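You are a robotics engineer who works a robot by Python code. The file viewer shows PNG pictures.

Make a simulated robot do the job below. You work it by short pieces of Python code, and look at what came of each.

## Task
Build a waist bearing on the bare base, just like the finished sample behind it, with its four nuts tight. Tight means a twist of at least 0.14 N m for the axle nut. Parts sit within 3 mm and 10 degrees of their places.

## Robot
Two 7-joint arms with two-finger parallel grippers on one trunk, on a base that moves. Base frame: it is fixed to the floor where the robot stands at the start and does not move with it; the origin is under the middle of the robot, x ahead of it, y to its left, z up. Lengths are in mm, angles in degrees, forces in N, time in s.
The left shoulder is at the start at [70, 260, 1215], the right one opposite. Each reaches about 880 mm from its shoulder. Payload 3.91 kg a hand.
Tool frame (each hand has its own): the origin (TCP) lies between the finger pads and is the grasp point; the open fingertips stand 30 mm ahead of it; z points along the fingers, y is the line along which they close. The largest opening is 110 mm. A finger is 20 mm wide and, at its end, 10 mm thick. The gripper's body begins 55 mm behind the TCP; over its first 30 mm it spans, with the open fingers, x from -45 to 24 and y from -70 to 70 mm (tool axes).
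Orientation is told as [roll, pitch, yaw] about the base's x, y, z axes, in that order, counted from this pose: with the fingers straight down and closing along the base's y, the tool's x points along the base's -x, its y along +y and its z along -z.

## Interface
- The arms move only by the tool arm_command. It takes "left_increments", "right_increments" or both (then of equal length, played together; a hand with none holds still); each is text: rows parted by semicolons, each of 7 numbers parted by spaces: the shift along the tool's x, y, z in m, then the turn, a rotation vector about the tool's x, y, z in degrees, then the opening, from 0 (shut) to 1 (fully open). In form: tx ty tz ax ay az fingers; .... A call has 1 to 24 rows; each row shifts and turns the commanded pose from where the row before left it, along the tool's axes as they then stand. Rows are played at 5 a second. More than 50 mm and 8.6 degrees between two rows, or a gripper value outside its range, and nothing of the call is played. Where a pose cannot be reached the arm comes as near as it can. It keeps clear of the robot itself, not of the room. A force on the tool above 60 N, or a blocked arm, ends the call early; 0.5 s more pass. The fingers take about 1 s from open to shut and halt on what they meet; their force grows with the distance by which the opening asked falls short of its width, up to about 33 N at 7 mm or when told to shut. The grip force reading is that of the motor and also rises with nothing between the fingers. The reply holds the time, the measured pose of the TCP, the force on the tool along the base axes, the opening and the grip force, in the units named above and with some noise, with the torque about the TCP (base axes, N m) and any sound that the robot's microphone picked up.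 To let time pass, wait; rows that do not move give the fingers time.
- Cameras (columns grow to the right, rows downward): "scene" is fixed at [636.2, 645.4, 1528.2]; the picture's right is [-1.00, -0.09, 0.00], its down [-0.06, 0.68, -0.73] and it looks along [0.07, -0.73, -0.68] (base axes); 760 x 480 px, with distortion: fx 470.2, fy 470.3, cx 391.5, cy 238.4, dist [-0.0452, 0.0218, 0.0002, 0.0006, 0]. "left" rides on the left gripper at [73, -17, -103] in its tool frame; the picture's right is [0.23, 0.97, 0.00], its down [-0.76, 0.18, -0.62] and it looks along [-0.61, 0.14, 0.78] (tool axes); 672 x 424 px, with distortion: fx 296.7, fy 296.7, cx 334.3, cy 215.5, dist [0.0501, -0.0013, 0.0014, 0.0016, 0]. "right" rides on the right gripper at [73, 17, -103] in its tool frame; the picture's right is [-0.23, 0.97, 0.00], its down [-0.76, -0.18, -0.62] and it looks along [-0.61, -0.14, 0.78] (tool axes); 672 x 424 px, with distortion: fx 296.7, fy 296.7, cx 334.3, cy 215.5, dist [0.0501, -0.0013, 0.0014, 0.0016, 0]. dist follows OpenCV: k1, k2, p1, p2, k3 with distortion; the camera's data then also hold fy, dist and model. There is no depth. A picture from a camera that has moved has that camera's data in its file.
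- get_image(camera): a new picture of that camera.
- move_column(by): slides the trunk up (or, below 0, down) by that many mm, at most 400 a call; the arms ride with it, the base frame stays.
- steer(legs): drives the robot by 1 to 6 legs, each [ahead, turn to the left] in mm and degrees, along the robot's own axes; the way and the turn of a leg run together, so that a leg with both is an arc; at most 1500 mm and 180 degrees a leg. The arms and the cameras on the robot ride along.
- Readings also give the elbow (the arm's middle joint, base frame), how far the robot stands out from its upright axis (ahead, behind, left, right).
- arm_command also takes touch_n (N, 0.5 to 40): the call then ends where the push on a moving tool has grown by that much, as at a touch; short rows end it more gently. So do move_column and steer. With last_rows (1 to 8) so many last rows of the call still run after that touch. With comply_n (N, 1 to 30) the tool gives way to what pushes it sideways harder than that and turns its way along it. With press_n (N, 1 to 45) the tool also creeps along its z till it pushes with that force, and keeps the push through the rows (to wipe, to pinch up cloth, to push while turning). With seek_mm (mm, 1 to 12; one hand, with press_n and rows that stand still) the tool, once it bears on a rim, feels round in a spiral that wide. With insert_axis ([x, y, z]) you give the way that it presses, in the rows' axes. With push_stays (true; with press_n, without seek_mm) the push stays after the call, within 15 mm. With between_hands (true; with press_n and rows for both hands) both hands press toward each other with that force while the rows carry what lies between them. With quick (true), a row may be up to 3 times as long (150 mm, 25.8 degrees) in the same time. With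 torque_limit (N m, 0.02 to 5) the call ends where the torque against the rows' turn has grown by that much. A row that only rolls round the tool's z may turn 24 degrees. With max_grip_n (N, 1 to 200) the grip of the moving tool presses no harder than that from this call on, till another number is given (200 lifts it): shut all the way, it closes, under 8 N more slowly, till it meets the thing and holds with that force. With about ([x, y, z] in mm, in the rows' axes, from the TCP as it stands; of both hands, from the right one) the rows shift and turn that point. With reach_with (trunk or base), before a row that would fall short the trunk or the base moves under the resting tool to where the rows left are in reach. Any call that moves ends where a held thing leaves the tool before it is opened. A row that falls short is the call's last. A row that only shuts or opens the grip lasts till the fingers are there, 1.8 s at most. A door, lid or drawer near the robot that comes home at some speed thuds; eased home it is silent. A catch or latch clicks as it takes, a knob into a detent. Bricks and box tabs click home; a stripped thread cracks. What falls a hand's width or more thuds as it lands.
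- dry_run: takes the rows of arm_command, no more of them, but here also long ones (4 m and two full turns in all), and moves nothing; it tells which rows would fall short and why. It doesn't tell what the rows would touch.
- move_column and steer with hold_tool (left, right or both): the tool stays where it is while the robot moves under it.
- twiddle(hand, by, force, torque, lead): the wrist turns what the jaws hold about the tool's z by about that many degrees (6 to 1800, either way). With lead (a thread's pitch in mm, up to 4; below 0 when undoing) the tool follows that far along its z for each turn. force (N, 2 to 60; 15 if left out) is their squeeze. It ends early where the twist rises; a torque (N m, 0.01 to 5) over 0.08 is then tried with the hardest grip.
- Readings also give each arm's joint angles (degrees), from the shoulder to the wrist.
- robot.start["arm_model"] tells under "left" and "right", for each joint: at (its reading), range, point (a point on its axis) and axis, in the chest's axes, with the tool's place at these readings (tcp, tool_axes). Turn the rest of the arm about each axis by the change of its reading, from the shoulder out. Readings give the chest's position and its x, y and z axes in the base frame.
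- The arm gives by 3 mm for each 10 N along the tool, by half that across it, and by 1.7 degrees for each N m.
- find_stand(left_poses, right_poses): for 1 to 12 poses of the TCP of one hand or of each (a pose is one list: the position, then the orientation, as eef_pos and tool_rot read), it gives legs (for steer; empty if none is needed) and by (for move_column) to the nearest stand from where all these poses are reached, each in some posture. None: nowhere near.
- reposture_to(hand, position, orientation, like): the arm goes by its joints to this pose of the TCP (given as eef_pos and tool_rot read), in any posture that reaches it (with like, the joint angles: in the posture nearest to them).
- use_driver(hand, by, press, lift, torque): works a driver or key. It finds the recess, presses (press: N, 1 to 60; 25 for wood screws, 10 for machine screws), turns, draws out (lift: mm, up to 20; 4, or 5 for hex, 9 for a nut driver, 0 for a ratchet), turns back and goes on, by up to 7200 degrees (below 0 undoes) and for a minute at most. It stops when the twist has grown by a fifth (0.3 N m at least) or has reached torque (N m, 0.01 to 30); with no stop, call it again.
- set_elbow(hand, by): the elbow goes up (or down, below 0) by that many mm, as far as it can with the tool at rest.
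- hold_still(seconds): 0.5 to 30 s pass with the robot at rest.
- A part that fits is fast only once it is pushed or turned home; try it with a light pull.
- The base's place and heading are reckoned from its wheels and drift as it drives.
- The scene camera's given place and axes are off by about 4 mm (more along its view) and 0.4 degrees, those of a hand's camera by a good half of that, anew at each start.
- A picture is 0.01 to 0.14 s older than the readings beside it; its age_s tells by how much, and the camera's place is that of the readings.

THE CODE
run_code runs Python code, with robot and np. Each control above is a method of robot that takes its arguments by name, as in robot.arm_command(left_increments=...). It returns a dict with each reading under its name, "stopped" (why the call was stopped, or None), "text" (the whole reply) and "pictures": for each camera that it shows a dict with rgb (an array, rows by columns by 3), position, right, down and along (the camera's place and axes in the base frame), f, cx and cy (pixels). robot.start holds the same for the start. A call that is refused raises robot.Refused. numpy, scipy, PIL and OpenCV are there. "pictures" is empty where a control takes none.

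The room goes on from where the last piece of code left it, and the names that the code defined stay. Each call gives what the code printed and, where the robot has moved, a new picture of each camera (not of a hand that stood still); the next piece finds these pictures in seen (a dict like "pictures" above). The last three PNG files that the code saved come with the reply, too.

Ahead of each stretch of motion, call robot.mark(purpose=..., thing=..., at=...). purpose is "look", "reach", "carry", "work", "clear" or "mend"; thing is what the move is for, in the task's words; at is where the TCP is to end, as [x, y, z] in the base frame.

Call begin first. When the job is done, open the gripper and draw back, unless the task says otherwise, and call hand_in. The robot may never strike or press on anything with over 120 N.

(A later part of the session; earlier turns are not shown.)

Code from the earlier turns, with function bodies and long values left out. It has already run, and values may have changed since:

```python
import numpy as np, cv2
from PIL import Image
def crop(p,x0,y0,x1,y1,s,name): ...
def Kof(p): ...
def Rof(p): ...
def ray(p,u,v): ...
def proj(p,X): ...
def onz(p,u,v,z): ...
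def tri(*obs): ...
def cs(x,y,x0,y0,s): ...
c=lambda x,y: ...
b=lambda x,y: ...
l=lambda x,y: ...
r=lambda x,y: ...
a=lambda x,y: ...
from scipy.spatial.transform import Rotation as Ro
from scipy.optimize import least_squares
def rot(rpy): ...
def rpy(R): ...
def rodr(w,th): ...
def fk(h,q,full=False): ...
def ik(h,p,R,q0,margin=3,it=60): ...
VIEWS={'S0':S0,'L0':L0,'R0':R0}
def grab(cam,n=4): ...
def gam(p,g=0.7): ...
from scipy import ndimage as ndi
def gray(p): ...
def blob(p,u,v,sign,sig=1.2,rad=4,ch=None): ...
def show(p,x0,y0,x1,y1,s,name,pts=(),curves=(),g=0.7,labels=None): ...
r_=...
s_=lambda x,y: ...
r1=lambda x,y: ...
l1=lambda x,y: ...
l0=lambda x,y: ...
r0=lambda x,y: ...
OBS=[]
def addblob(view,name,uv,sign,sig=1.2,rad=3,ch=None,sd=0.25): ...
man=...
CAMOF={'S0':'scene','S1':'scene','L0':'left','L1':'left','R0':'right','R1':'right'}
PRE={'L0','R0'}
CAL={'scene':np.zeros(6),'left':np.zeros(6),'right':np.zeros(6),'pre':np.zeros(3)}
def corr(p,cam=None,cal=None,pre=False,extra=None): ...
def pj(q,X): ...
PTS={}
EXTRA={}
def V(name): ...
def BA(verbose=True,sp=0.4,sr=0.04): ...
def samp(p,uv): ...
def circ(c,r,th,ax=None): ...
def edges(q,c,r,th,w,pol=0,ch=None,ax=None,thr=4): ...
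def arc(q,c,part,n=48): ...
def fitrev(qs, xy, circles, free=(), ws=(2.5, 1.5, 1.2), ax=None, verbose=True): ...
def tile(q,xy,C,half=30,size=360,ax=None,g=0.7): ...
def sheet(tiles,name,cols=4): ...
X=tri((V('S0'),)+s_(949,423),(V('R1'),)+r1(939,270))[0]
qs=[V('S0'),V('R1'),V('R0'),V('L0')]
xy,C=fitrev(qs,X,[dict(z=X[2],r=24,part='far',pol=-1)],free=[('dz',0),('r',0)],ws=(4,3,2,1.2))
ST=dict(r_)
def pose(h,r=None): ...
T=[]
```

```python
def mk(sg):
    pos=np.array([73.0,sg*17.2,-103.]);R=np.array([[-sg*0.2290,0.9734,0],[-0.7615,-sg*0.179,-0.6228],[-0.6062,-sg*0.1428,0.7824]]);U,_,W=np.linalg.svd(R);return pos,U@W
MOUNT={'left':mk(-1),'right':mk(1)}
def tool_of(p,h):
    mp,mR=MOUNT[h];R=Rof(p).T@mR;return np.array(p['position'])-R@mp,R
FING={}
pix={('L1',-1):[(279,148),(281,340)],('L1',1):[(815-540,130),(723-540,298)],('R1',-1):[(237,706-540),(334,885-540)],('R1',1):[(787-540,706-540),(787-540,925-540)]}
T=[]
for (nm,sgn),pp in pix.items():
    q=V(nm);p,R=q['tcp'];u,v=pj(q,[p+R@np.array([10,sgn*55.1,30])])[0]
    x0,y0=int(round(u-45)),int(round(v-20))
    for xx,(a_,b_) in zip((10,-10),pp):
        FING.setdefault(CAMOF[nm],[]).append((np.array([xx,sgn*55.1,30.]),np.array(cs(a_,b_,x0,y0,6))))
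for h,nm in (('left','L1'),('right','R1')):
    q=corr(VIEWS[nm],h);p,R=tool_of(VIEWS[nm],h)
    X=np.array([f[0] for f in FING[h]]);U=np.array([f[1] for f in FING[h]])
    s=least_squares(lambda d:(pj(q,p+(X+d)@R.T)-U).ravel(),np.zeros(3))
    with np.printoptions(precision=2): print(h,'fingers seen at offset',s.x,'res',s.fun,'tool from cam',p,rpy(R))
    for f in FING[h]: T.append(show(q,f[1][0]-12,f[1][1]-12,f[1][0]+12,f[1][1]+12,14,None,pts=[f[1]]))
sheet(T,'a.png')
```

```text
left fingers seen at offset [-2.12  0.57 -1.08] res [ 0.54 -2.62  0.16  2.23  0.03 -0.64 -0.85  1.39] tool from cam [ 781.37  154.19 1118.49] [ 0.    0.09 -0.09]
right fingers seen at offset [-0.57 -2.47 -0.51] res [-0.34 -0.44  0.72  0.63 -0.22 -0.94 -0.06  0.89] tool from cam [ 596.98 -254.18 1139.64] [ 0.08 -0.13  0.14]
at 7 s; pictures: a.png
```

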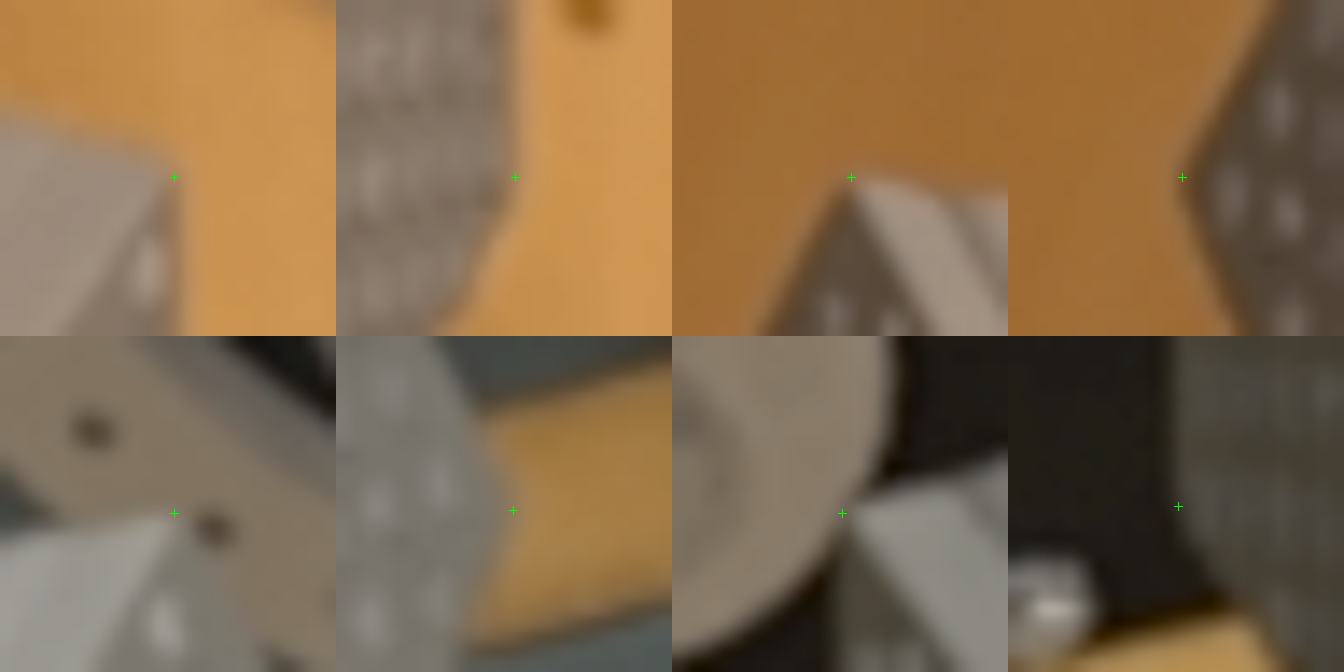

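```python
adj={'left':[(.3,-1),(.1,1.6),(-.2,-.4),(-.3,1.)],'right':[(.5,-.3),(.3,0),(.3,-.2),(0,1.)]}
for h in FING: FING[h]=[(X,U+np.array(a_)) for (X,U),a_ in zip(FING[h],adj[h])]
def camtool(h,cal=None):
    q=dict(VIEWS['L1' if h=='left' else 'R1']);q['position']=MOUNT[h][0];q['right'],q['down'],q['along']=MOUNT[h][1];return corr(q,h,cal)
GROUPS=['k','pc_','m','sc_','dp']
from scipy.sparse import lil_matrix
def BA(verbose=True,sp=0.4,sr=0.04):
    views=sorted({o[0] for o in OBS}); names=sorted({o[1] for o in OBS})
    names=[n for n in names if len({o[0] for o in OBS if o[1]==n})>1]
    obs=[o for o in OBS if o[1] in names]
    for n in names:
        if n not in PTS: PTS[n]=tri(*[(V(o[0]),o[2],o[3]) for o in obs if o[1]==n])[0]
    hv=[v for v in views if CAMOF[v]!='scene']
    x0=np.r_[CAL['scene'],CAL['left'],CAL['right'],CAL['pre'],np.concatenate([EXTRA.get(v,np.zeros(6)) for v in hv]),np.concatenate([PTS[n] for n in names])]
    byv={v:(np.array([names.index(o[1]) for o in obs if o[0]==v]),np.array([o[2:5] for o in obs if o[0]==v])) for v in views}
    groups=[[i for i,n in enumerate(names) if n.startswith(g)] for g in GROUPS]
    def unpack(x): return {'scene':x[:6],'left':x[6:12],'right':x[12:18],'pre':x[18:21]},x[21:21+6*len(hv)].reshape(-1,6),x[21+6*len(hv):].reshape(-1,3)
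    def f(x):
        cal,ex,X=unpack(x);res=[]
        for v in views:
            idx,o=byv[v]
            if len(idx)==0: continue
            q=corr(VIEWS[v],CAMOF[v],cal,v in PRE,ex[hv.index(v)] if v in hv else None)
            res.append(((pj(q,X[idx])-o[:,:2])/o[:,2:]).ravel())
        for h in FING: res.append(((pj(camtool(h,cal),np.array([t[0] for t in FING[h]]))-np.array([t[1] for t in FING[h]]))/1.0).ravel())
        res+= [cal['scene']/[8,8,8,.6,.6,.6],cal['left']/[2,2,3,.3,.3,.3],cal['right']/[2,2,3,.3,.3,.3],cal['pre']/[8,8,.6],(ex/[sp,sp,sp,sr,sr,sr]).ravel()]
        for g in groups:
            if g: res.append((X[g,2]-X[g,2].mean())/0.3)
        return np.concatenate(res)
    s=least_squares(f,x0,loss='soft_l1',f_scale=1.5,x_scale='jac',max_nfev=15,ftol=1e-5)
    cal,ex,X=unpack(s.x)
    for k in cal: CAL[k]=cal[k].copy()
    for v,e in zip(hv,ex): EXTRA[v]=e.copy()
    for n,x in zip(names,X): PTS[n]=x.copy()
    sd=np.sqrt(np.diag(np.linalg.inv(s.jac.T@s.jac)))
    with np.printoptions(precision=2):
        for k,sl in (('scene',slice(0,6)),('left',slice(6,12)),('right',slice(12,18)),('pre',slice(18,21))): print(k,CAL[k],'+-',sd[sl])
        for v in views:
            idx,o=byv[v]
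            if len(idx)==0: continue
            e=pj(V(v),X[idx])-o[:,:2]; n_=np.linalg.norm(e,axis=1)
            if verbose: print(v,len(idx),'rms %.2f'%np.sqrt((n_**2).mean()),EXTRA.get(v),[(names[i],round(k,1)) for i,k,w in zip(idx,n_,o[:,2]) if k>3*w])
        for h in FING: print(h,'finger res',(pj(camtool(h),np.array([t[0] for t in FING[h]]))-np.array([t[1] for t in FING[h]])).ravel())
        print({g:round(float(X[i,2].mean()),2) for g,i in zip(GROUPS,groups) if i})
BA()
# ---------- motion helpers
from scipy.spatial.transform import Slerp
GAP={'left':110.,'right':110.}
def hand(h):
    p=robot.get_image(camera=h)['pictures'][h]; return tool_of(p,h)
def smooth_path(pts,rad=25):
    pts=[np.array(p,float) for p in pts];out=[pts[0]]
    for i in range(1,len(pts)-1):
        a,b,c=pts[i-1],pts[i],pts[i+1];r1_=min(rad,np.linalg.norm(b-a)*.5);r2_=min(rad,np.linalg.norm(c-b)*.5)
        A=b+(a-b)/np.linalg.norm(a-b)*r1_;C_=b+(c-b)/np.linalg.norm(c-b)*r2_
        for t in np.linspace(0,1,12): out.append((1-t)**2*A+2*t*(1-t)*b+t*t*C_)
    out.append(pts[-1]);out=np.array(out);s=np.r_[0,np.cumsum(np.linalg.norm(np.diff(out,axis=0),axis=1))];return out,s
def plan(h,pts,yaw=None,gap=None,step=42,astep=8.0,turn=(0,1),gspan=(0,1),rad=25,R1=None,start=None,nmin=1):
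    p0,R0=start or hand(h)
    out,s=smooth_path([p0]+list(pts),rad);L=s[-1]
    y0=rpy(R0)[2]
    if R1 is None:
        if yaw is None: yaw=y0
        k=YAW[h]+((y0-YAW[h]+180)%360-180); dy=yaw-k
        tilt=Ro.from_matrix(rot([0,0,y0])@R0.T).as_rotvec()
        Rf=lambda t:Ro.from_euler('z',dy*t,degrees=True).as_matrix()@Ro.from_rotvec(tilt*t).as_matrix()@R0
    else:
        w=Ro.from_matrix(R1@R0.T).as_rotvec();Rf=lambda t:Ro.from_rotvec(w*t).as_matrix()@R0
    g0=GAP[h];g1=g0 if gap is None else gap
    for n in range(nmin,200):
        t=np.arange(n+1)/n; e=t-0.45*np.sin(2*np.pi*t)/(2*np.pi) if n>2 else t
        P_=np.c_[[np.interp(e*L,s,out[:,k]) for k in range(3)]].T
        u=np.clip((e-turn[0])/(turn[1]-turn[0]),0,1) if turn!=(0,1) else t
        Rs=[Rf(x) for x in u]
        gs=g0+(g1-g0)*np.clip((t-gspan[0])/(gspan[1]-gspan[0]),0,1)
        rows=[np.r_[Rs[i].T@(P_[i+1]-P_[i])/1000,np.degrees(Ro.from_matrix(Rs[i].T@Rs[i+1]).as_rotvec()),np.clip(gs[i+1]/110,0,1)] for i in range(n)]
        if max(np.linalg.norm(r[:3]) for r in rows)*1000<=step and max(np.linalg.norm(r[3:6]) for r in rows)<=astep: break
    return rows,yaw,g1
def txt(rows): return '; '.join(' '.join('%.6f'%x for x in r) for r in rows)
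YAW={'left':0.,'right':0.}
def rep(h,r):
    p,R=hand(h)
    with np.printoptions(precision=2): print(h,'t',r['time_s'],'cam-tcp',p,rpy(R),'| read',r[h+'_eef_pos'],'F',r[h+'_force'],'T',r[h+'_ft_torque'],'gap',r[h+'_finger_gap'],'grip',r[h+'_gripper_force'],'q',[round(x) for x in r[h+'_joint angles']],'stopped:',r['stopped'])
    extra=[l for l in r['text'].split('\n') if not any(l.startswith(k) for k in('time_s','left_','right_','trunk','robot x','stands','chest'))]
    if extra: print('   ',extra)
def send(h,rows,**kw):
    global ST
    for i in range(0,len(rows),24):
        r=robot.arm_command(**{h+'_increments':txt(rows[i:i+24])},**kw);ST=r
        if r['stopped']: break
    rep(h,r);return r
def go(h,pts,yaw=None,gap=None,kw={},still=0,**pk):
    rows,y,g=plan(h,pts,yaw,gap,**pk)
    rows+= [np.r_[np.zeros(6),rows[-1][6]]]*still
    r=send(h,rows,**kw);GAP[h]=g
    if y is not None: YAW[h]=y
    return r
def view(h,name,n=3):
    p=grab(h,n);p['gap']=ST.get(h+'_finger_gap');VIEWS[name]=p;CAMOF[name]=h;return V(name)
rows,_,_=plan('left',[[715,74,960],[709.5,72,895]],-25,40);print(len(rows),robot.dry_run(left_increments=txt(rows))['text'])
```

```text
scene [ 0.96  0.92  1.88 -0.34  0.04  0.23] +- [2.43 2.18 3.15 0.1  0.14 0.12]
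left [-0.36 -2.17 -2.74 -0.25  0.09 -0.14] +- [0.5  0.61 0.67 0.19 0.15 0.12]
right [ 2.46 -1.49  1.47 -0.12 -0.15  0.01] +- [0.44 0.48 0.63 0.14 0.13 0.1 ]
pre [-0.68 -1.84 -0.14] +- [1.29 1.19 0.1 ]
L0 14 rms 0.50 [-0.47 -0.06 -0.05  0.    0.03 -0.02] []
L1 11 rms 0.30 [ 0.45  0.09  0.12 -0.   -0.03  0.02] []
R0 9 rms 0.34 [ 0.47  0.06  0.13  0.01 -0.04 -0.01] []
R1 20 rms 0.30 [-0.44 -0.08 -0.21 -0.    0.04  0.  ] []
S0 30 rms 0.37 None []
left finger res [ 0.29 -1.5   0.1   0.7   0.05 -0.19 -0.69  0.41]
right finger res [-0.42 -0.08  0.78  0.68 -0.19 -0.58  0.25  0.04]
{'k': 796.56, 'pc_': 802.14, 'm': 801.36, 'sc_': 807.72, 'dp': 816.3}
9 every row is in reach
at 7 s; pictures: scene
```

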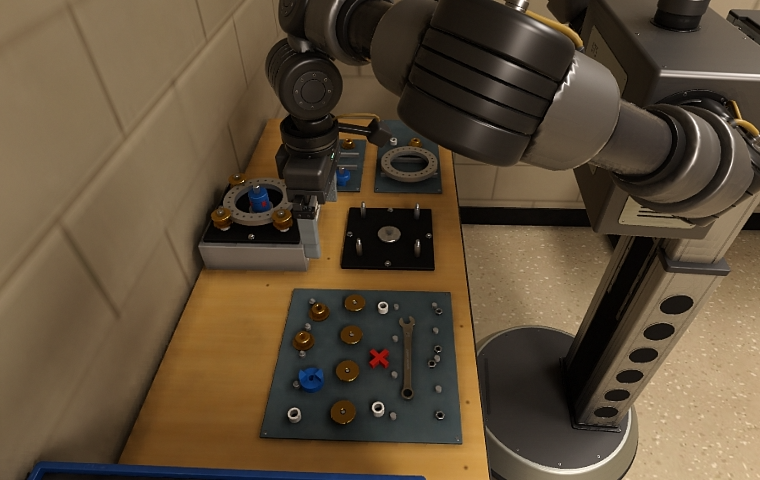

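```python
robot.mark(purpose='reach',thing='first spacer',at=[708,70,836])
go('left',[[712,74,965]],yaw=-20,gap=40,still=1)
q=view('left','L2')
nm=sorted(PTS);uv=pj(q,[PTS[n] for n in nm])
show(q,0,0,672,300,2.3,'a.png',pts=uv,labels=nm)
```

```text
left t 8.5 cam-tcp [712.81  74.34 967.22] [ -0.03  -0.02 -19.92] | read [713.3, 74.7, 967.2] F [-0.3, 0.2, -0.1] T [0.02, 0.01, -0.01] gap 39.6 grip 0.1 q [110, 24, -117, 115, -66, 9, 158] stopped: None
    ["left joints allow a turn about the tool's z of: [330.0, -10.0]"]
at 8 s; pictures: scene, left, a.png
```

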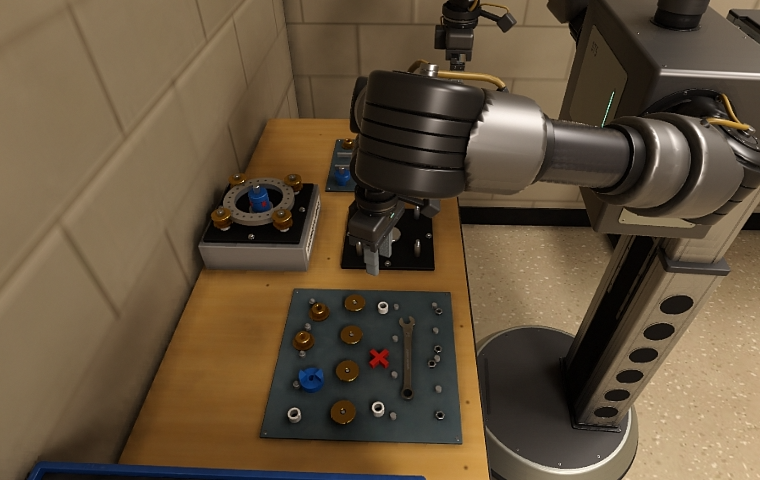

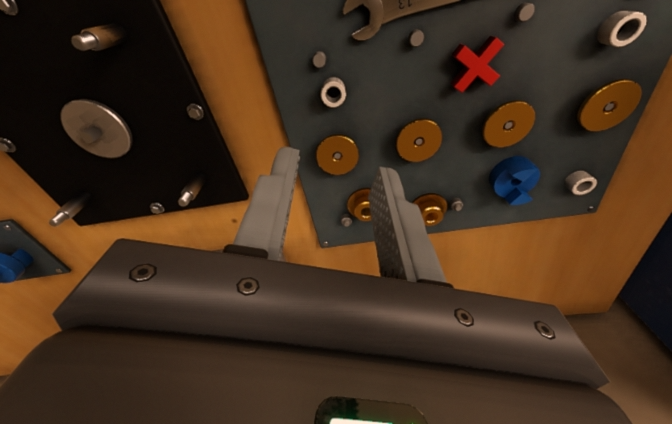

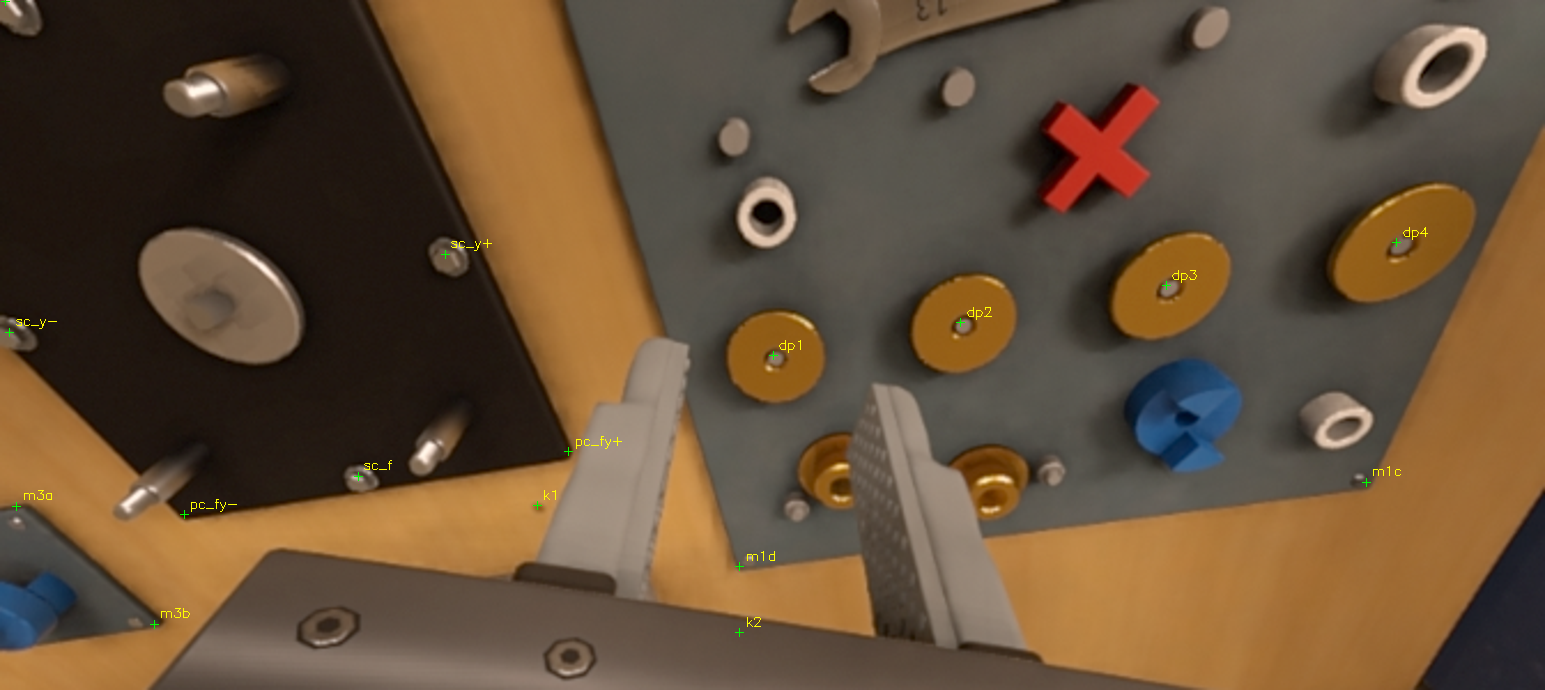

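```python
def auto(view,names,rad=4):
    q=V(view)
    for n in names:
        uv=pj(q,PTS[n])[0];d=np.linalg.norm(PTS[n]-q['position']);sc=q['f']/d
        if n.startswith('k'): addblob(view,n,uv,-1,max(1.2,1.7*sc),rad)
        elif n.startswith('dp'): addblob(view,n,uv,1,max(1.5,2.2*sc),rad,ch=2,sd=0.4)
auto('L2',['k1','dp1','dp2','dp3','dp4'])
l2=lambda x,y:cs(x,y,0,0,2.3)
for n,uv in {'sc_y+':l2(448,256),'sc_f':l2(361,478),'pc_fy+':l2(571,459),'pc_fy-':l2(186,518),'m1d':l2(741,570),'m1c':l2(1371,488),'m3a':l2(18,507),'m3b':l2(158,627)}.items(): OBS.append(('L2',n,*uv,0.8))
BA()
q=V('L2')
sheet([show(q,55,90,145,180,6,None,g=0.8),show(q,60,10,130,80,540/70,None),show(q,485,150,555,220,540/70,None,g=.5),show(q,440,25,520,105,540/80,None),show(q,40,160,130,250,6,None),show(q,160,160,230,230,540/70,None)],'a.png',3)
```

```text
scene [ 0.39  0.15  2.93 -0.33  0.03  0.2 ] +- [2.3  1.99 2.29 0.1  0.13 0.12]
left [-0.15 -2.16 -2.62 -0.25  0.19 -0.12] +- [0.4  0.51 0.65 0.14 0.11 0.11]
right [ 2.35 -1.61  1.45 -0.07 -0.2  -0.05] +- [0.42 0.46 0.62 0.12 0.11 0.1 ]
pre [ 0.31 -1.65 -0.14] +- [1.03 1.12 0.09]
L0 14 rms 0.61 [-0.44 -0.05 -0.01  0.    0.03 -0.01] []
L1 11 rms 0.28 [ 0.66  0.34  0.3   0.02 -0.05  0.03] []
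L2 13 rms 0.55 [-0.17 -0.42 -0.22 -0.02  0.02 -0.02] []
R0 9 rms 0.36 [ 0.44  0.05  0.1   0.   -0.03 -0.01] []
R1 20 rms 0.32 [-0.31  0.06 -0.15  0.    0.03  0.01] []
S0 30 rms 0.35 None []
left finger res [ 0.34 -1.54  0.19  0.67  0.31 -0.19 -0.45  0.44]
right finger res [-0.55 -0.03  0.69  0.71 -0.32 -0.68  0.12 -0.08]
{'k': 797.93, 'pc_': 803.79, 'm': 802.92, 'sc_': 808.9, 'dp': 817.69}
at 8 s; pictures: a.png
```

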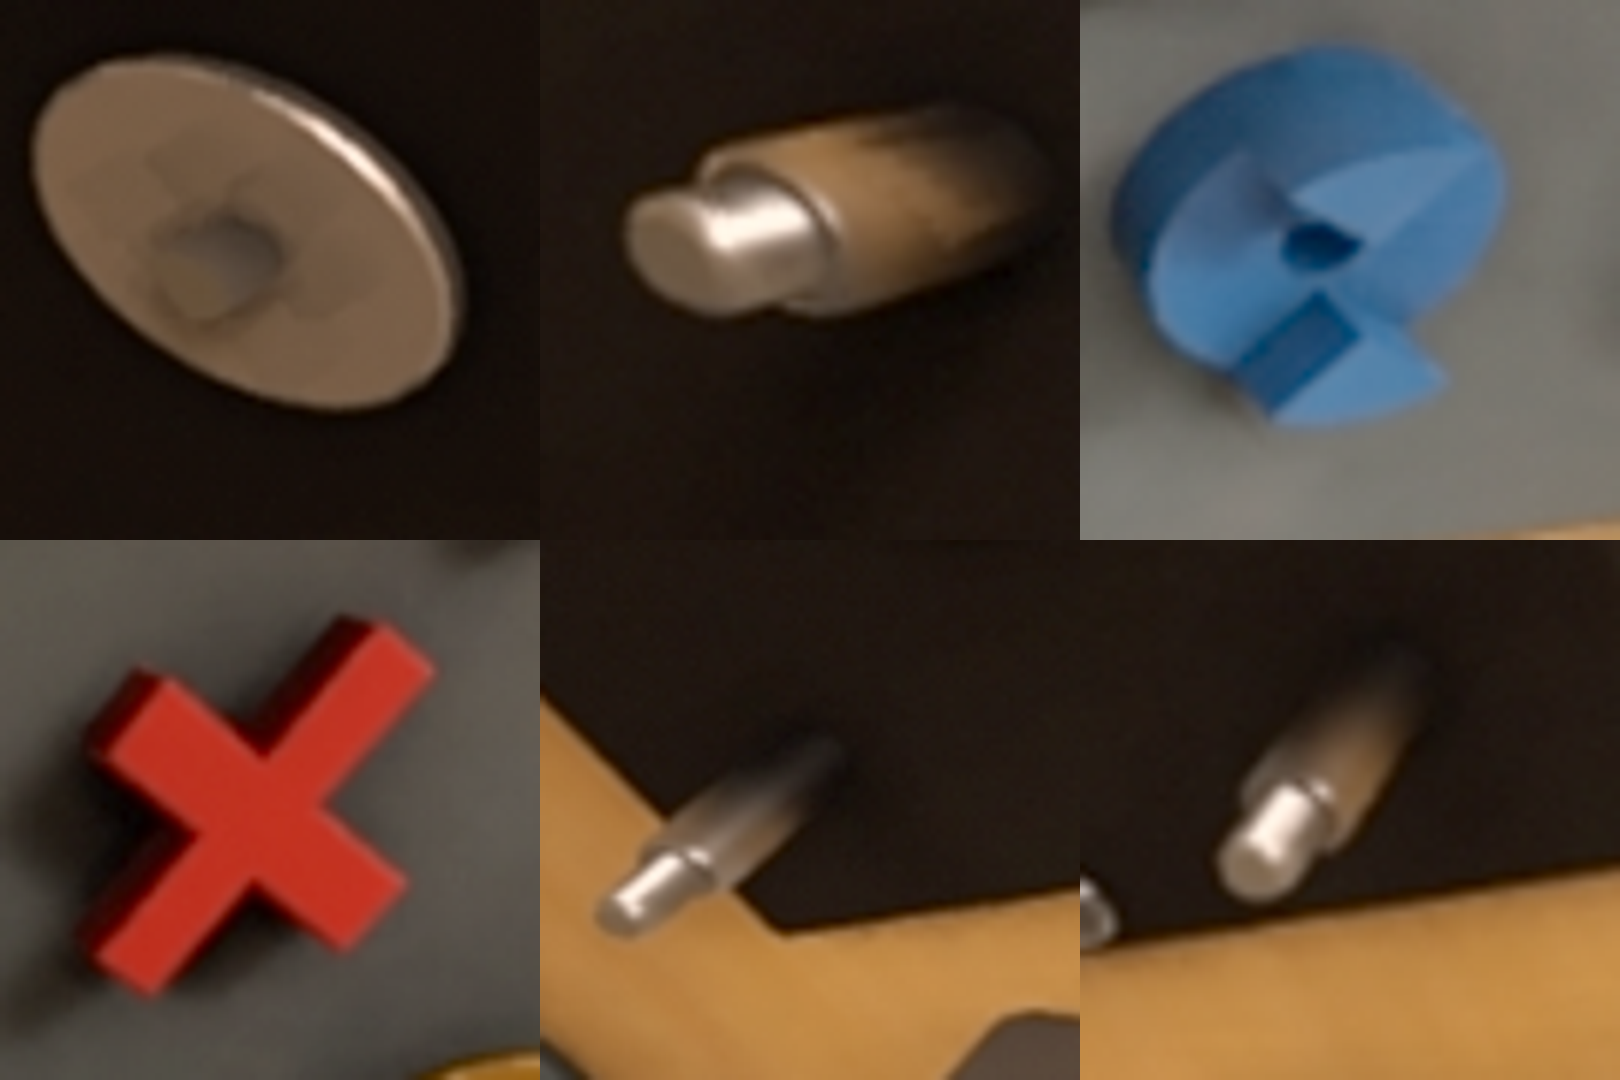

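```python
def SPC(z): return [dict(z=z,r=10,part='far',pol=-1),dict(z=z,r=6,pol=1)]
xy,C=fitrev([V('L2'),V('S0'),V('R1')],[709,71],SPC(818),free=[('dz',0),('r',0),('r',1)])
go('left',[[xy[0],xy[1],868]],yaw=-20,gap=36,still=1)
q=view('left','L3')
xy,C=fitrev([V('L3'),V('L2'),V('S0')],xy,C,free=[('dz',0),('r',0),('r',1)])
nm=sorted(PTS);uv=pj(q,[PTS[n] for n in nm])
show(q,0,0,672,300,2.3,'a.png',pts=uv,labels=nm,curves=[pj(q,circ(np.r_[xy,c['z']],c['r'],arc(q,xy,'all',24))) for c in C])
```

```text
xy 707.31 72.40 [z 818.2 r 9.99] [z 818.2 r 6.08] med 0.14 n 288
left t 9.7 cam-tcp [707.27  72.76 866.39] [ -0.03   0.   -19.91] | read [706.9, 71.9, 867.4] F [-0.2, 0.1, -0.6] T [-0.01, 0.01, 0.02] gap 36.5 grip 0.0 q [99, 22, -122, 110, -60, -2, 156] stopped: None
    ["left joints allow a turn about the tool's z of: [330.0, -20.0]"]
xy 707.26 72.52 [z 818.5 r 9.90] [z 818.5 r 6.20] med 0.12 n 288
at 10 s; pictures: scene, left, a.png
```

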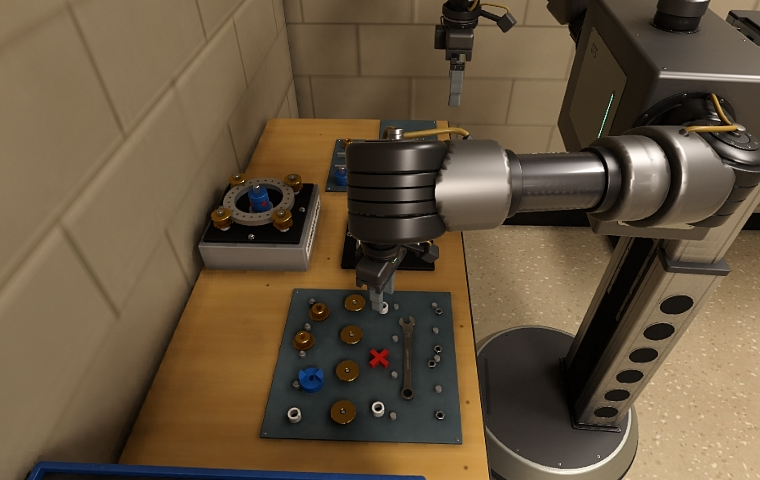

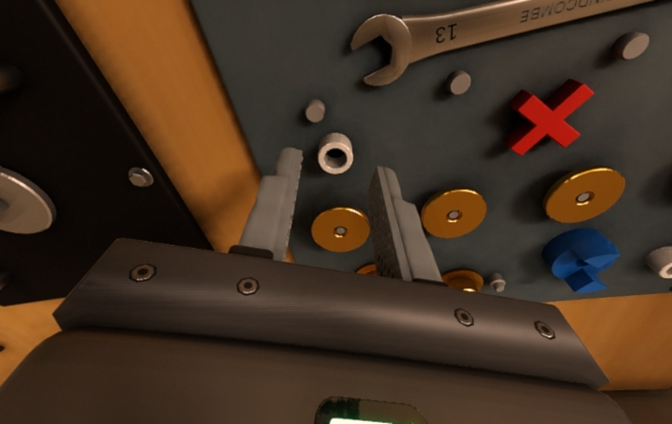

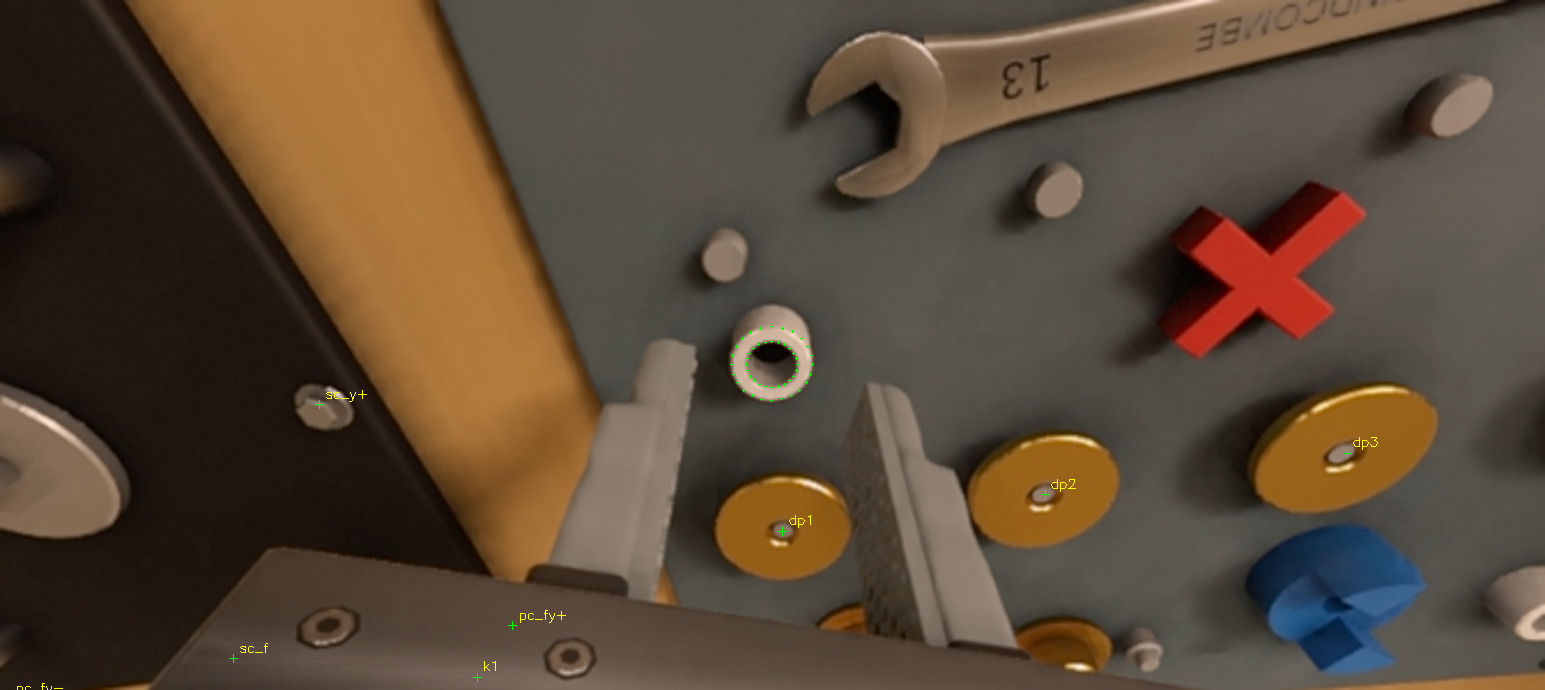

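```python
CMD={'left':(np.array([707.27,72.6,866.0]),rot([0,0,-20])),'right':(hand('right')[0],hand('right')[1])}
def advance(h,rows):
    p,R=CMD[h]
    for r in rows: p=p+R@r[:3]*1000;R=R@Ro.from_rotvec(np.radians(r[3:6])).as_matrix()
    CMD[h]=(p,R)
def go(h,pts,yaw=None,gap=None,kw={},still=0,tail=(),**pk):
    rows,y,g=plan(h,pts,yaw,gap,start=CMD[h],**pk)
    rows+= [np.r_[np.zeros(6),rows[-1][6]]]*still
    for g in tail: rows.append(np.r_[np.zeros(6),g/110])
    r=send(h,rows,**kw);GAP[h]=g
    if y is not None: YAW[h]=y
    if r['stopped'] or any(k in kw for k in('press_n','comply_n')): CMD[h]=hand(h)
    else: advance(h,rows)
    return r
def grip(h,g,n=1,**kw):
    r=send(h,[np.r_[np.zeros(6),g/110]]*n,**kw);GAP[h]=g;return r
def intool(h,name):
    q=camtool(h);q['rgb']=VIEWS[name]['rgb'];return q
auto('L3',['dp1','dp2','dp3'])
go('left',[[707.3,72.5,838.5]],step=18,tail=[0])
q=view('left','L4')
xy,C=fitrev([q],[707.3,72.5],SPC(818.5),free=[])
Image.fromarray(tile(q,xy,C,60,840)).save('a.png')
```

```text
left t 11.2 cam-tcp [706.87  71.13 839.92] [ -0.01   0.3  -20.03] | read [706.8, 71.2, 839.3] F [-0.6, 0.1, -0.7] T [0.03, -0.01, -0.02] gap 18.7 grip 33.2 q [94, 22, -120, 107, -61, -5, 153] stopped: None
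    ["left joints allow a turn about the tool's z of: [330.0, -20.0]"]
xy 706.89 71.11 [z 818.5 r 10.00] [z 818.5 r 6.00] med 0.24 n 82
at 11 s; pictures: scene, left, a.png
```

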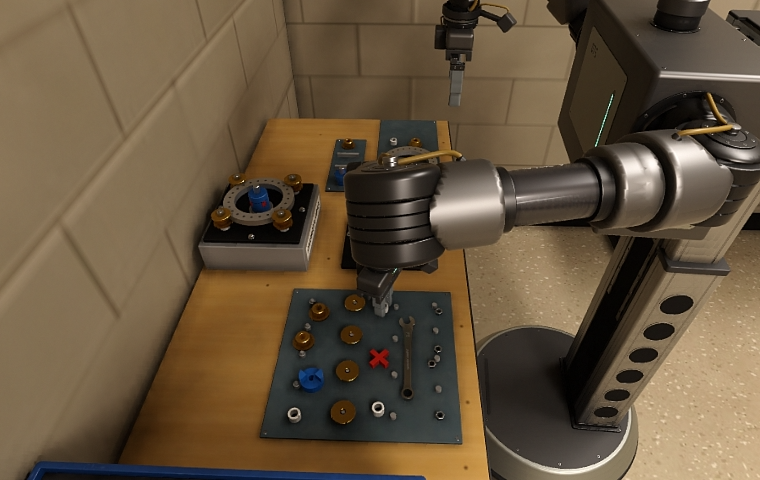

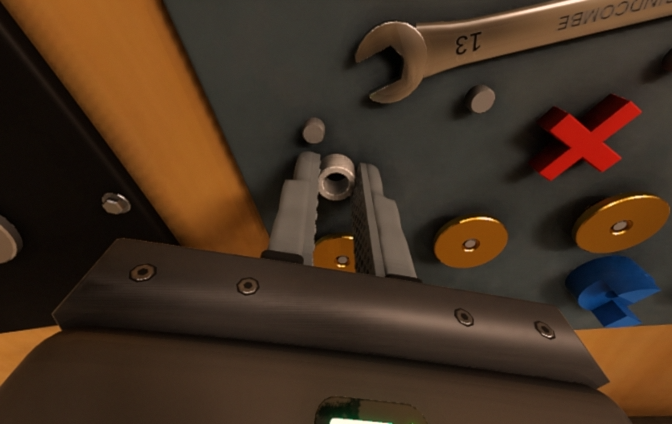

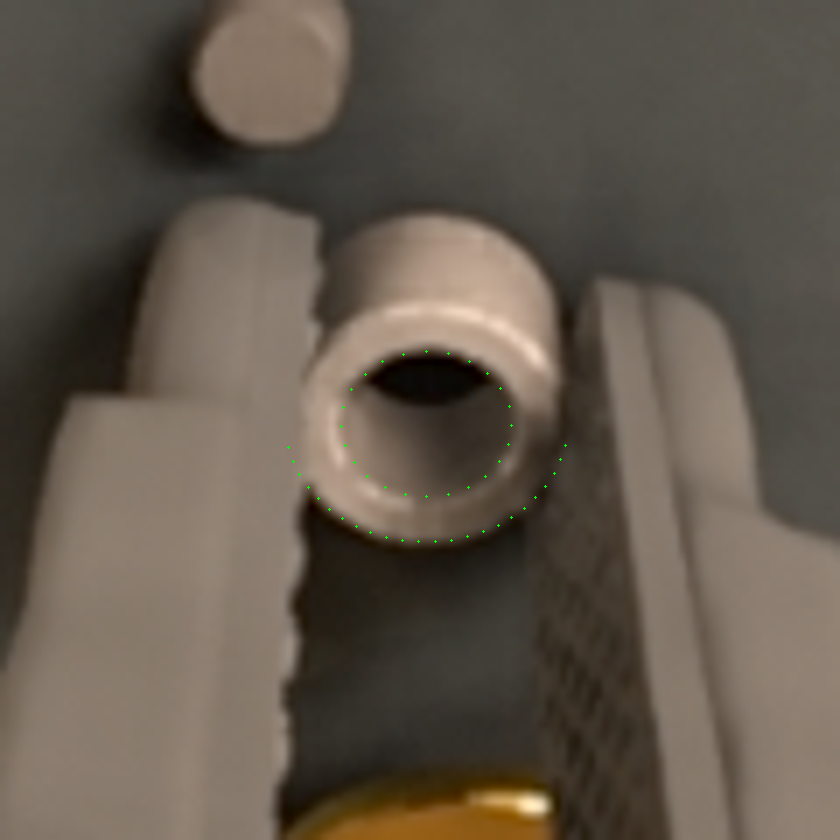

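```python
auto('L4',['dp2','dp3'])
def sil_pts(q,xy,r,zs,side,ax=None):
    d=np.array(xy[:2])-q['position'][:2];D=np.linalg.norm(d);a=np.arctan2(d[1],d[0])+side*(np.pi/2+np.arcsin(r/D))
    return np.c_[np.full(len(zs),xy[0]+r*np.cos(a)),np.full(len(zs),xy[1]+r*np.sin(a)),zs]
def line_edges(q,X,Xc,w,pol=0,ch=None,thr=4):
    P0=pj(q,X);T=P0[-1]-P0[0];T/=np.linalg.norm(T);N=np.array([T[1],-T[0]]);N*=np.sign((P0[0]-pj(q,Xc)[0])@N);N=np.tile(N,(len(X),1))
    t=np.arange(-w-1.5,w+1.51,0.25)
    S=samp(q,P0[:,None]+t[None,:,None]*N[:,None]); G=ndi.gaussian_filter1d(S,2.0,axis=1,order=1)*4
    M=np.linalg.norm(G,axis=2)/1.7 if (pol==0 and ch is None) else (G@np.array(ch if ch is not None else [.33,.33,.33]))*(pol or 1)
    M=M[:,6:-6];t=t[6:-6];i=M.argmax(1);ok=(i>0)&(i<len(t)-1);i=np.clip(i,1,len(t)-2);k=np.arange(len(X))
    a_,b_,c_=M[k,i-1],M[k,i],M[k,i+1];d=0.5*(a_-c_)/np.minimum(a_-2*b_+c_,-1e-9)*0.25
    H,W=q['rgb'].shape[:2]
    ok&=(b_>thr)&(P0[:,0]>2)&(P0[:,0]<W-3)&(P0[:,1]>2)&(P0[:,1]<H-3)
    return P0+(t[i]+d)[:,None]*N,N,ok
def model_pts(q,xy,c,par):
    if 'z0' in c: return sil_pts(q,xy,c['r'],c['z']+par[0],par[1])
    return circ(np.r_[xy[:2],c['z']],c['r'],par)
def fitrev(qs,xy,circles,free=(),ws=(2.5,1.5,1.2),verbose=True):
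    C=[dict(c) for c in circles];xy=np.array(xy[:2],float)
    def apply(x):
        D=[dict(c) for c in C]
        for (k,i),v in zip(free,x[2:]):
            if k=='dz':
                for d in D: d['z']+=v
            else:
                for j in np.atleast_1d(i): D[j][k]+=v
        return xy+x[:2],D
    for w in ws:
        E=[]
        for q in qs:
            for i,c in enumerate(C):
                cc=np.r_[xy,c['z']]
                if 'z0' in c:
                    for side in c.get('sides',(-1,1)):
                        zs=np.linspace(c['z0'],c['z1'],c.get('n',14));X=sil_pts(q,xy,c['r'],c['z']+zs,side)
                        U,N,ok=line_edges(q,X,np.r_[xy,X[0,2]],w,c.get('pol',0),c.get('ch'),c.get('thr',4))
                        if ok.sum()>2: E.append((q,i,(zs[ok],side),U[ok],N[ok]))
                    continue
                th=arc(q,cc,c.get('part','all'),c.get('n',48))
                U,N,ok=edges(q,cc,c['r'],th,w,c.get('pol',0),c.get('ch'),None,c.get('thr',4))
                if ok.sum()>2: E.append((q,i,th[ok],U[ok],N[ok]))
        def f(x):
            p_,D=apply(x)
            return np.concatenate([((pj(q,model_pts(q,p_,D[i],th))-U)*N).sum(1) for q,i,th,U,N in E]+[x*0.02])
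        s=least_squares(f,np.zeros(2+len(free)),loss='cauchy',f_scale=0.3)
        xy,C=apply(s.x)
    if verbose: print('xy %.2f %.2f'%tuple(xy),' '.join('[z %.1f r %.2f]'%(c['z'],c['r']) for c in C),'med %.2f n %d'%(np.median(abs(s.fun)),len(s.fun)))
    return xy,C
def curves(q,xy,C):
    out=[]
    for c in C:
        if 'z0' in c: out+=[pj(q,sil_pts(q,xy,c['r'],c['z']+np.linspace(c['z0'],c['z1'],6),s)) for s in c.get('sides',(-1,1))]
        else: out.append(pj(q,circ(np.r_[xy[:2],c['z']],c['r'],arc(q,xy,c.get('part','all'),20))))
    return out
def tile(q,xy,C,half=30,size=360,g=0.7,more=()):
    u,v=pj(q,np.r_[xy[:2],np.mean([c['z'] for c in C])])[0];u=int(round(u));v=int(round(v))
    return show(q,u-half,v-half,u+half,v+half,size/(2*half),None,curves=curves(q,xy,C)+list(more),g=g)[:size,:size]
def STUD(z): return [dict(z=z-0.5,r=3.8,part='far',pol=-1,n=24),dict(z=z,z0=-7,z1=-1.5,r=4,pol=-1),dict(z=z,z0=-26,z1=-14,r=5.7,pol=-1)]
STUDS={'s1':[649.2,-83.5],'s2':[775,-75],'s3':[658.3,-209],'s4':[783,-200]}
T=[]
for k,vs in (('s1',['L2','R1','S0']),('s2',['L2','S0']),('s3',['R1','S0']),('s4',['L2','R1','S0'])):
    qs=[V(v) for v in vs];xy,C=fitrev(qs,STUDS[k],STUD(851),free=[('dz',0),('r',1),('r',2)]);STUDS[k]=xy;T+=[tile(q,xy,C,30 if q['f']<400 else 18) for q in qs]
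sheet(T,'b.png')
robot.mark(purpose='carry',thing='first spacer onto the near left axle',at=[649,-83,843])
x,y=STUDS['s1']
go('left',[[707,70,895],[x+4,y+10,910],[x,y,905]],yaw=-55,turn=(0.15,1),still=1)
q=view('left','L5')
nm=sorted(PTS);uv=pj(q,[PTS[n] for n in nm])
show(q,0,0,672,300,2.3,'a.png',pts=uv,labels=nm,curves=sum([curves(q,STUDS[k],STUD(851)) for k in STUDS],[]))
```

```text
xy 650.18 -80.94 [z 852.2 r 3.80] [z 852.7 r 4.13] [z 852.7 r 6.15] med 0.14 n 237
xy 774.62 -72.03 [z 852.7 r 3.80] [z 853.2 r 4.03] [z 853.2 r 6.15] med 0.15 n 144
xy 660.02 -206.55 [z 848.8 r 3.80] [z 849.3 r 5.69] [z 849.3 r 5.93] med 0.14 n 110
xy 783.44 -197.72 [z 851.3 r 3.80] [z 851.8 r 4.50] [z 851.8 r 6.20] med 0.08 n 140
left t 13.4 cam-tcp [649.3  -82.26 905.38] [ -0.13  -0.02 -54.86] | read [651.3, -82.1, 906.4] F [-0.4, 0.0, 0.5] T [0.01, -0.01, -0.01] gap 18.7 grip 32.7 q [100, 1, -113, 111, -65, 2, 144] stopped: None
    ["left joints allow a turn about the tool's z of: [320.0, -30.0]"]
Traceback (most recent call last):
  File "code19", line 70, in <module>
    show(q,0,0,672,300,2.3,'a.png',pts=uv,labels=nm,curves=sum([curves(q,STUDS[k],STUD(851)) for k in STUDS],[]))
    ~~~~^^^^^^^^^^^^^^^^^^^^^^^^^^^^^^^^^^^^^^^^^^^^^^^^^^^^^^^^^^^^^^^^^^^^^^^^^^^^^^^^^^^^^^^^^^^^^^^^^^^^^^^^^
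  File "code9", line 23, in show
    t=T(q); cv2.drawMarker(im,(int(round(t[0])),int(round(t[1]))),(0,255,0),cv2.MARKER_CROSS,9,1)
            ~~~~~~~~~~~~~~^^^^^^^^^^^^^^^^^^^^^^^^^^^^^^^^^^^^^^^^^^^^^^^^^^^^^^^^^^^^^^^^^^^^^^^
cv2.error: OpenCV(4.12.0) :-1: error: (-5:Bad argument) in function 'drawMarker'
> Overload resolution failed:
>  - Can't parse 'position'. Sequence item with index 0 has a wrong type
>  - Can't parse 'position'. Sequence item with index 0 has a wrong type
at 13 s; pictures: scene, left, b.png
```

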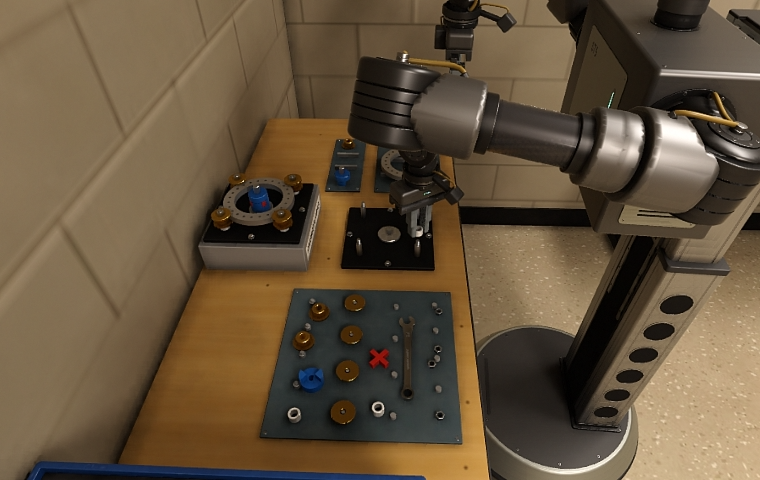

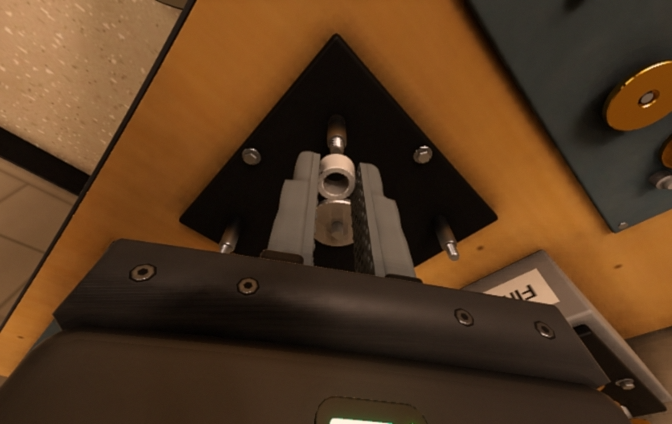

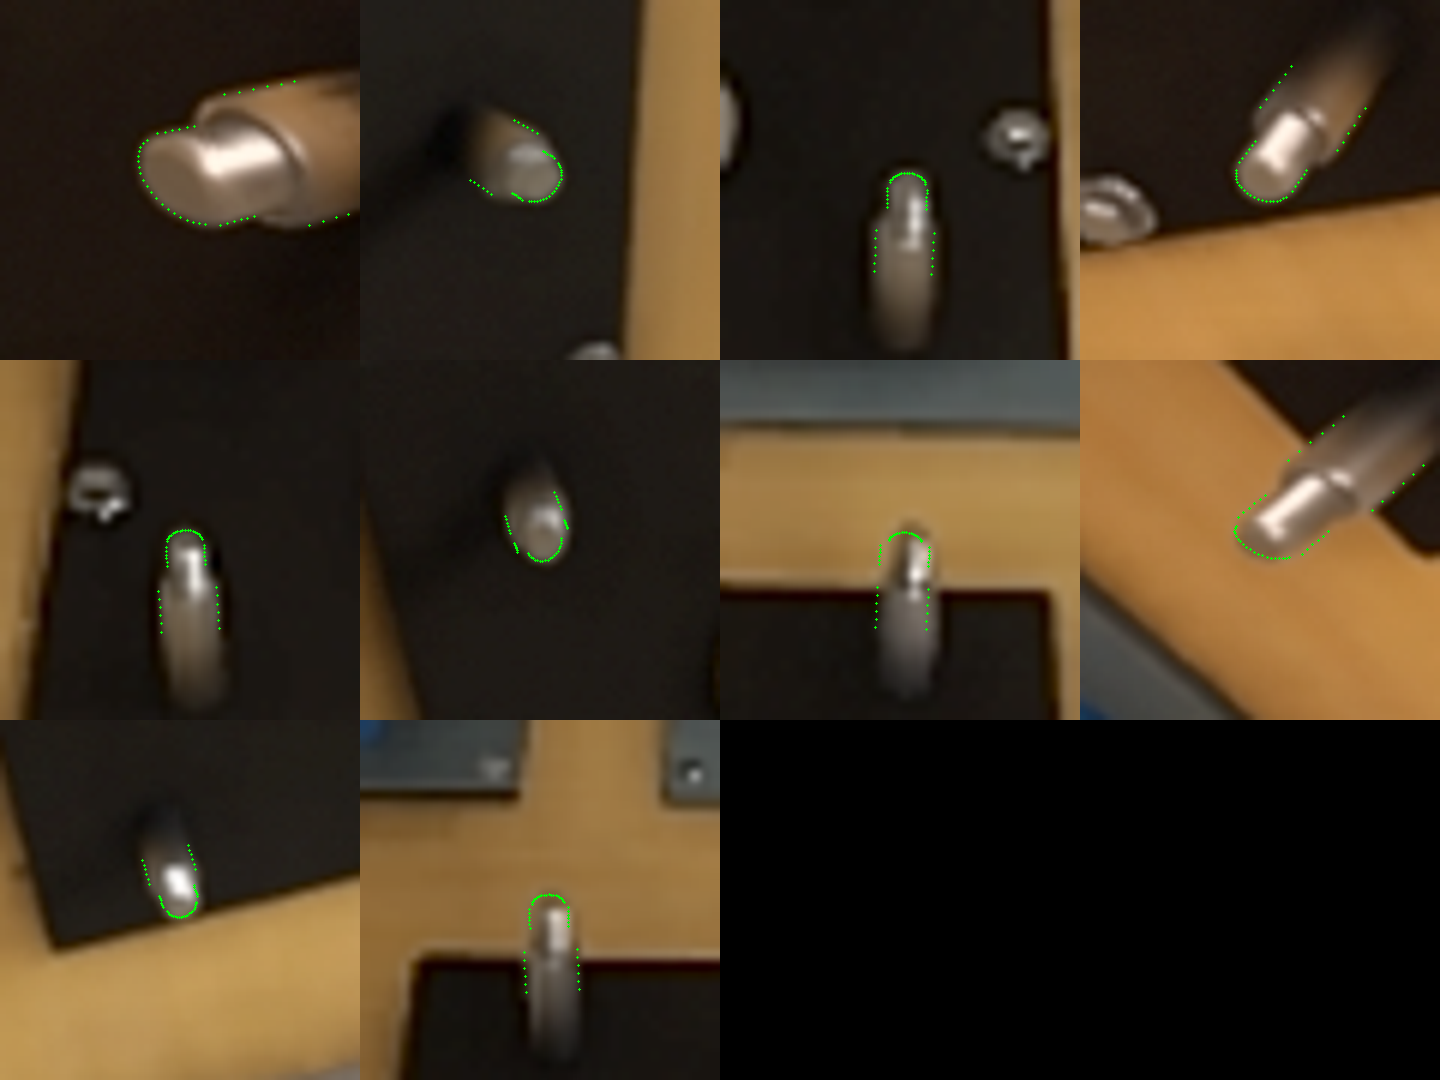

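```python
_show=show
def show(p,x0,y0,x1,y1,s,name,pts=(),curves=(),g=0.7,labels=None):
    pts=[np.clip(np.nan_to_num(t),-3000,3000) for t in pts];curves=[np.clip(np.nan_to_num(t),-3000,3000) for t in curves]
    return _show(p,x0,y0,x1,y1,s,name,pts,curves,g,labels)
q=V('L5');nm=sorted(PTS);uv=pj(q,[PTS[n] for n in nm])
show(q,150,0,672,280,3,'a.png',pts=uv,labels=nm,curves=sum([curves(q,STUDS[k],STUD(852.5)) for k in STUDS],[]),g=0.55)
show(q,297,105,377,205,10,'b.png',g=0.55)
```

```text
at 13 s; pictures: a.png, b.png
```

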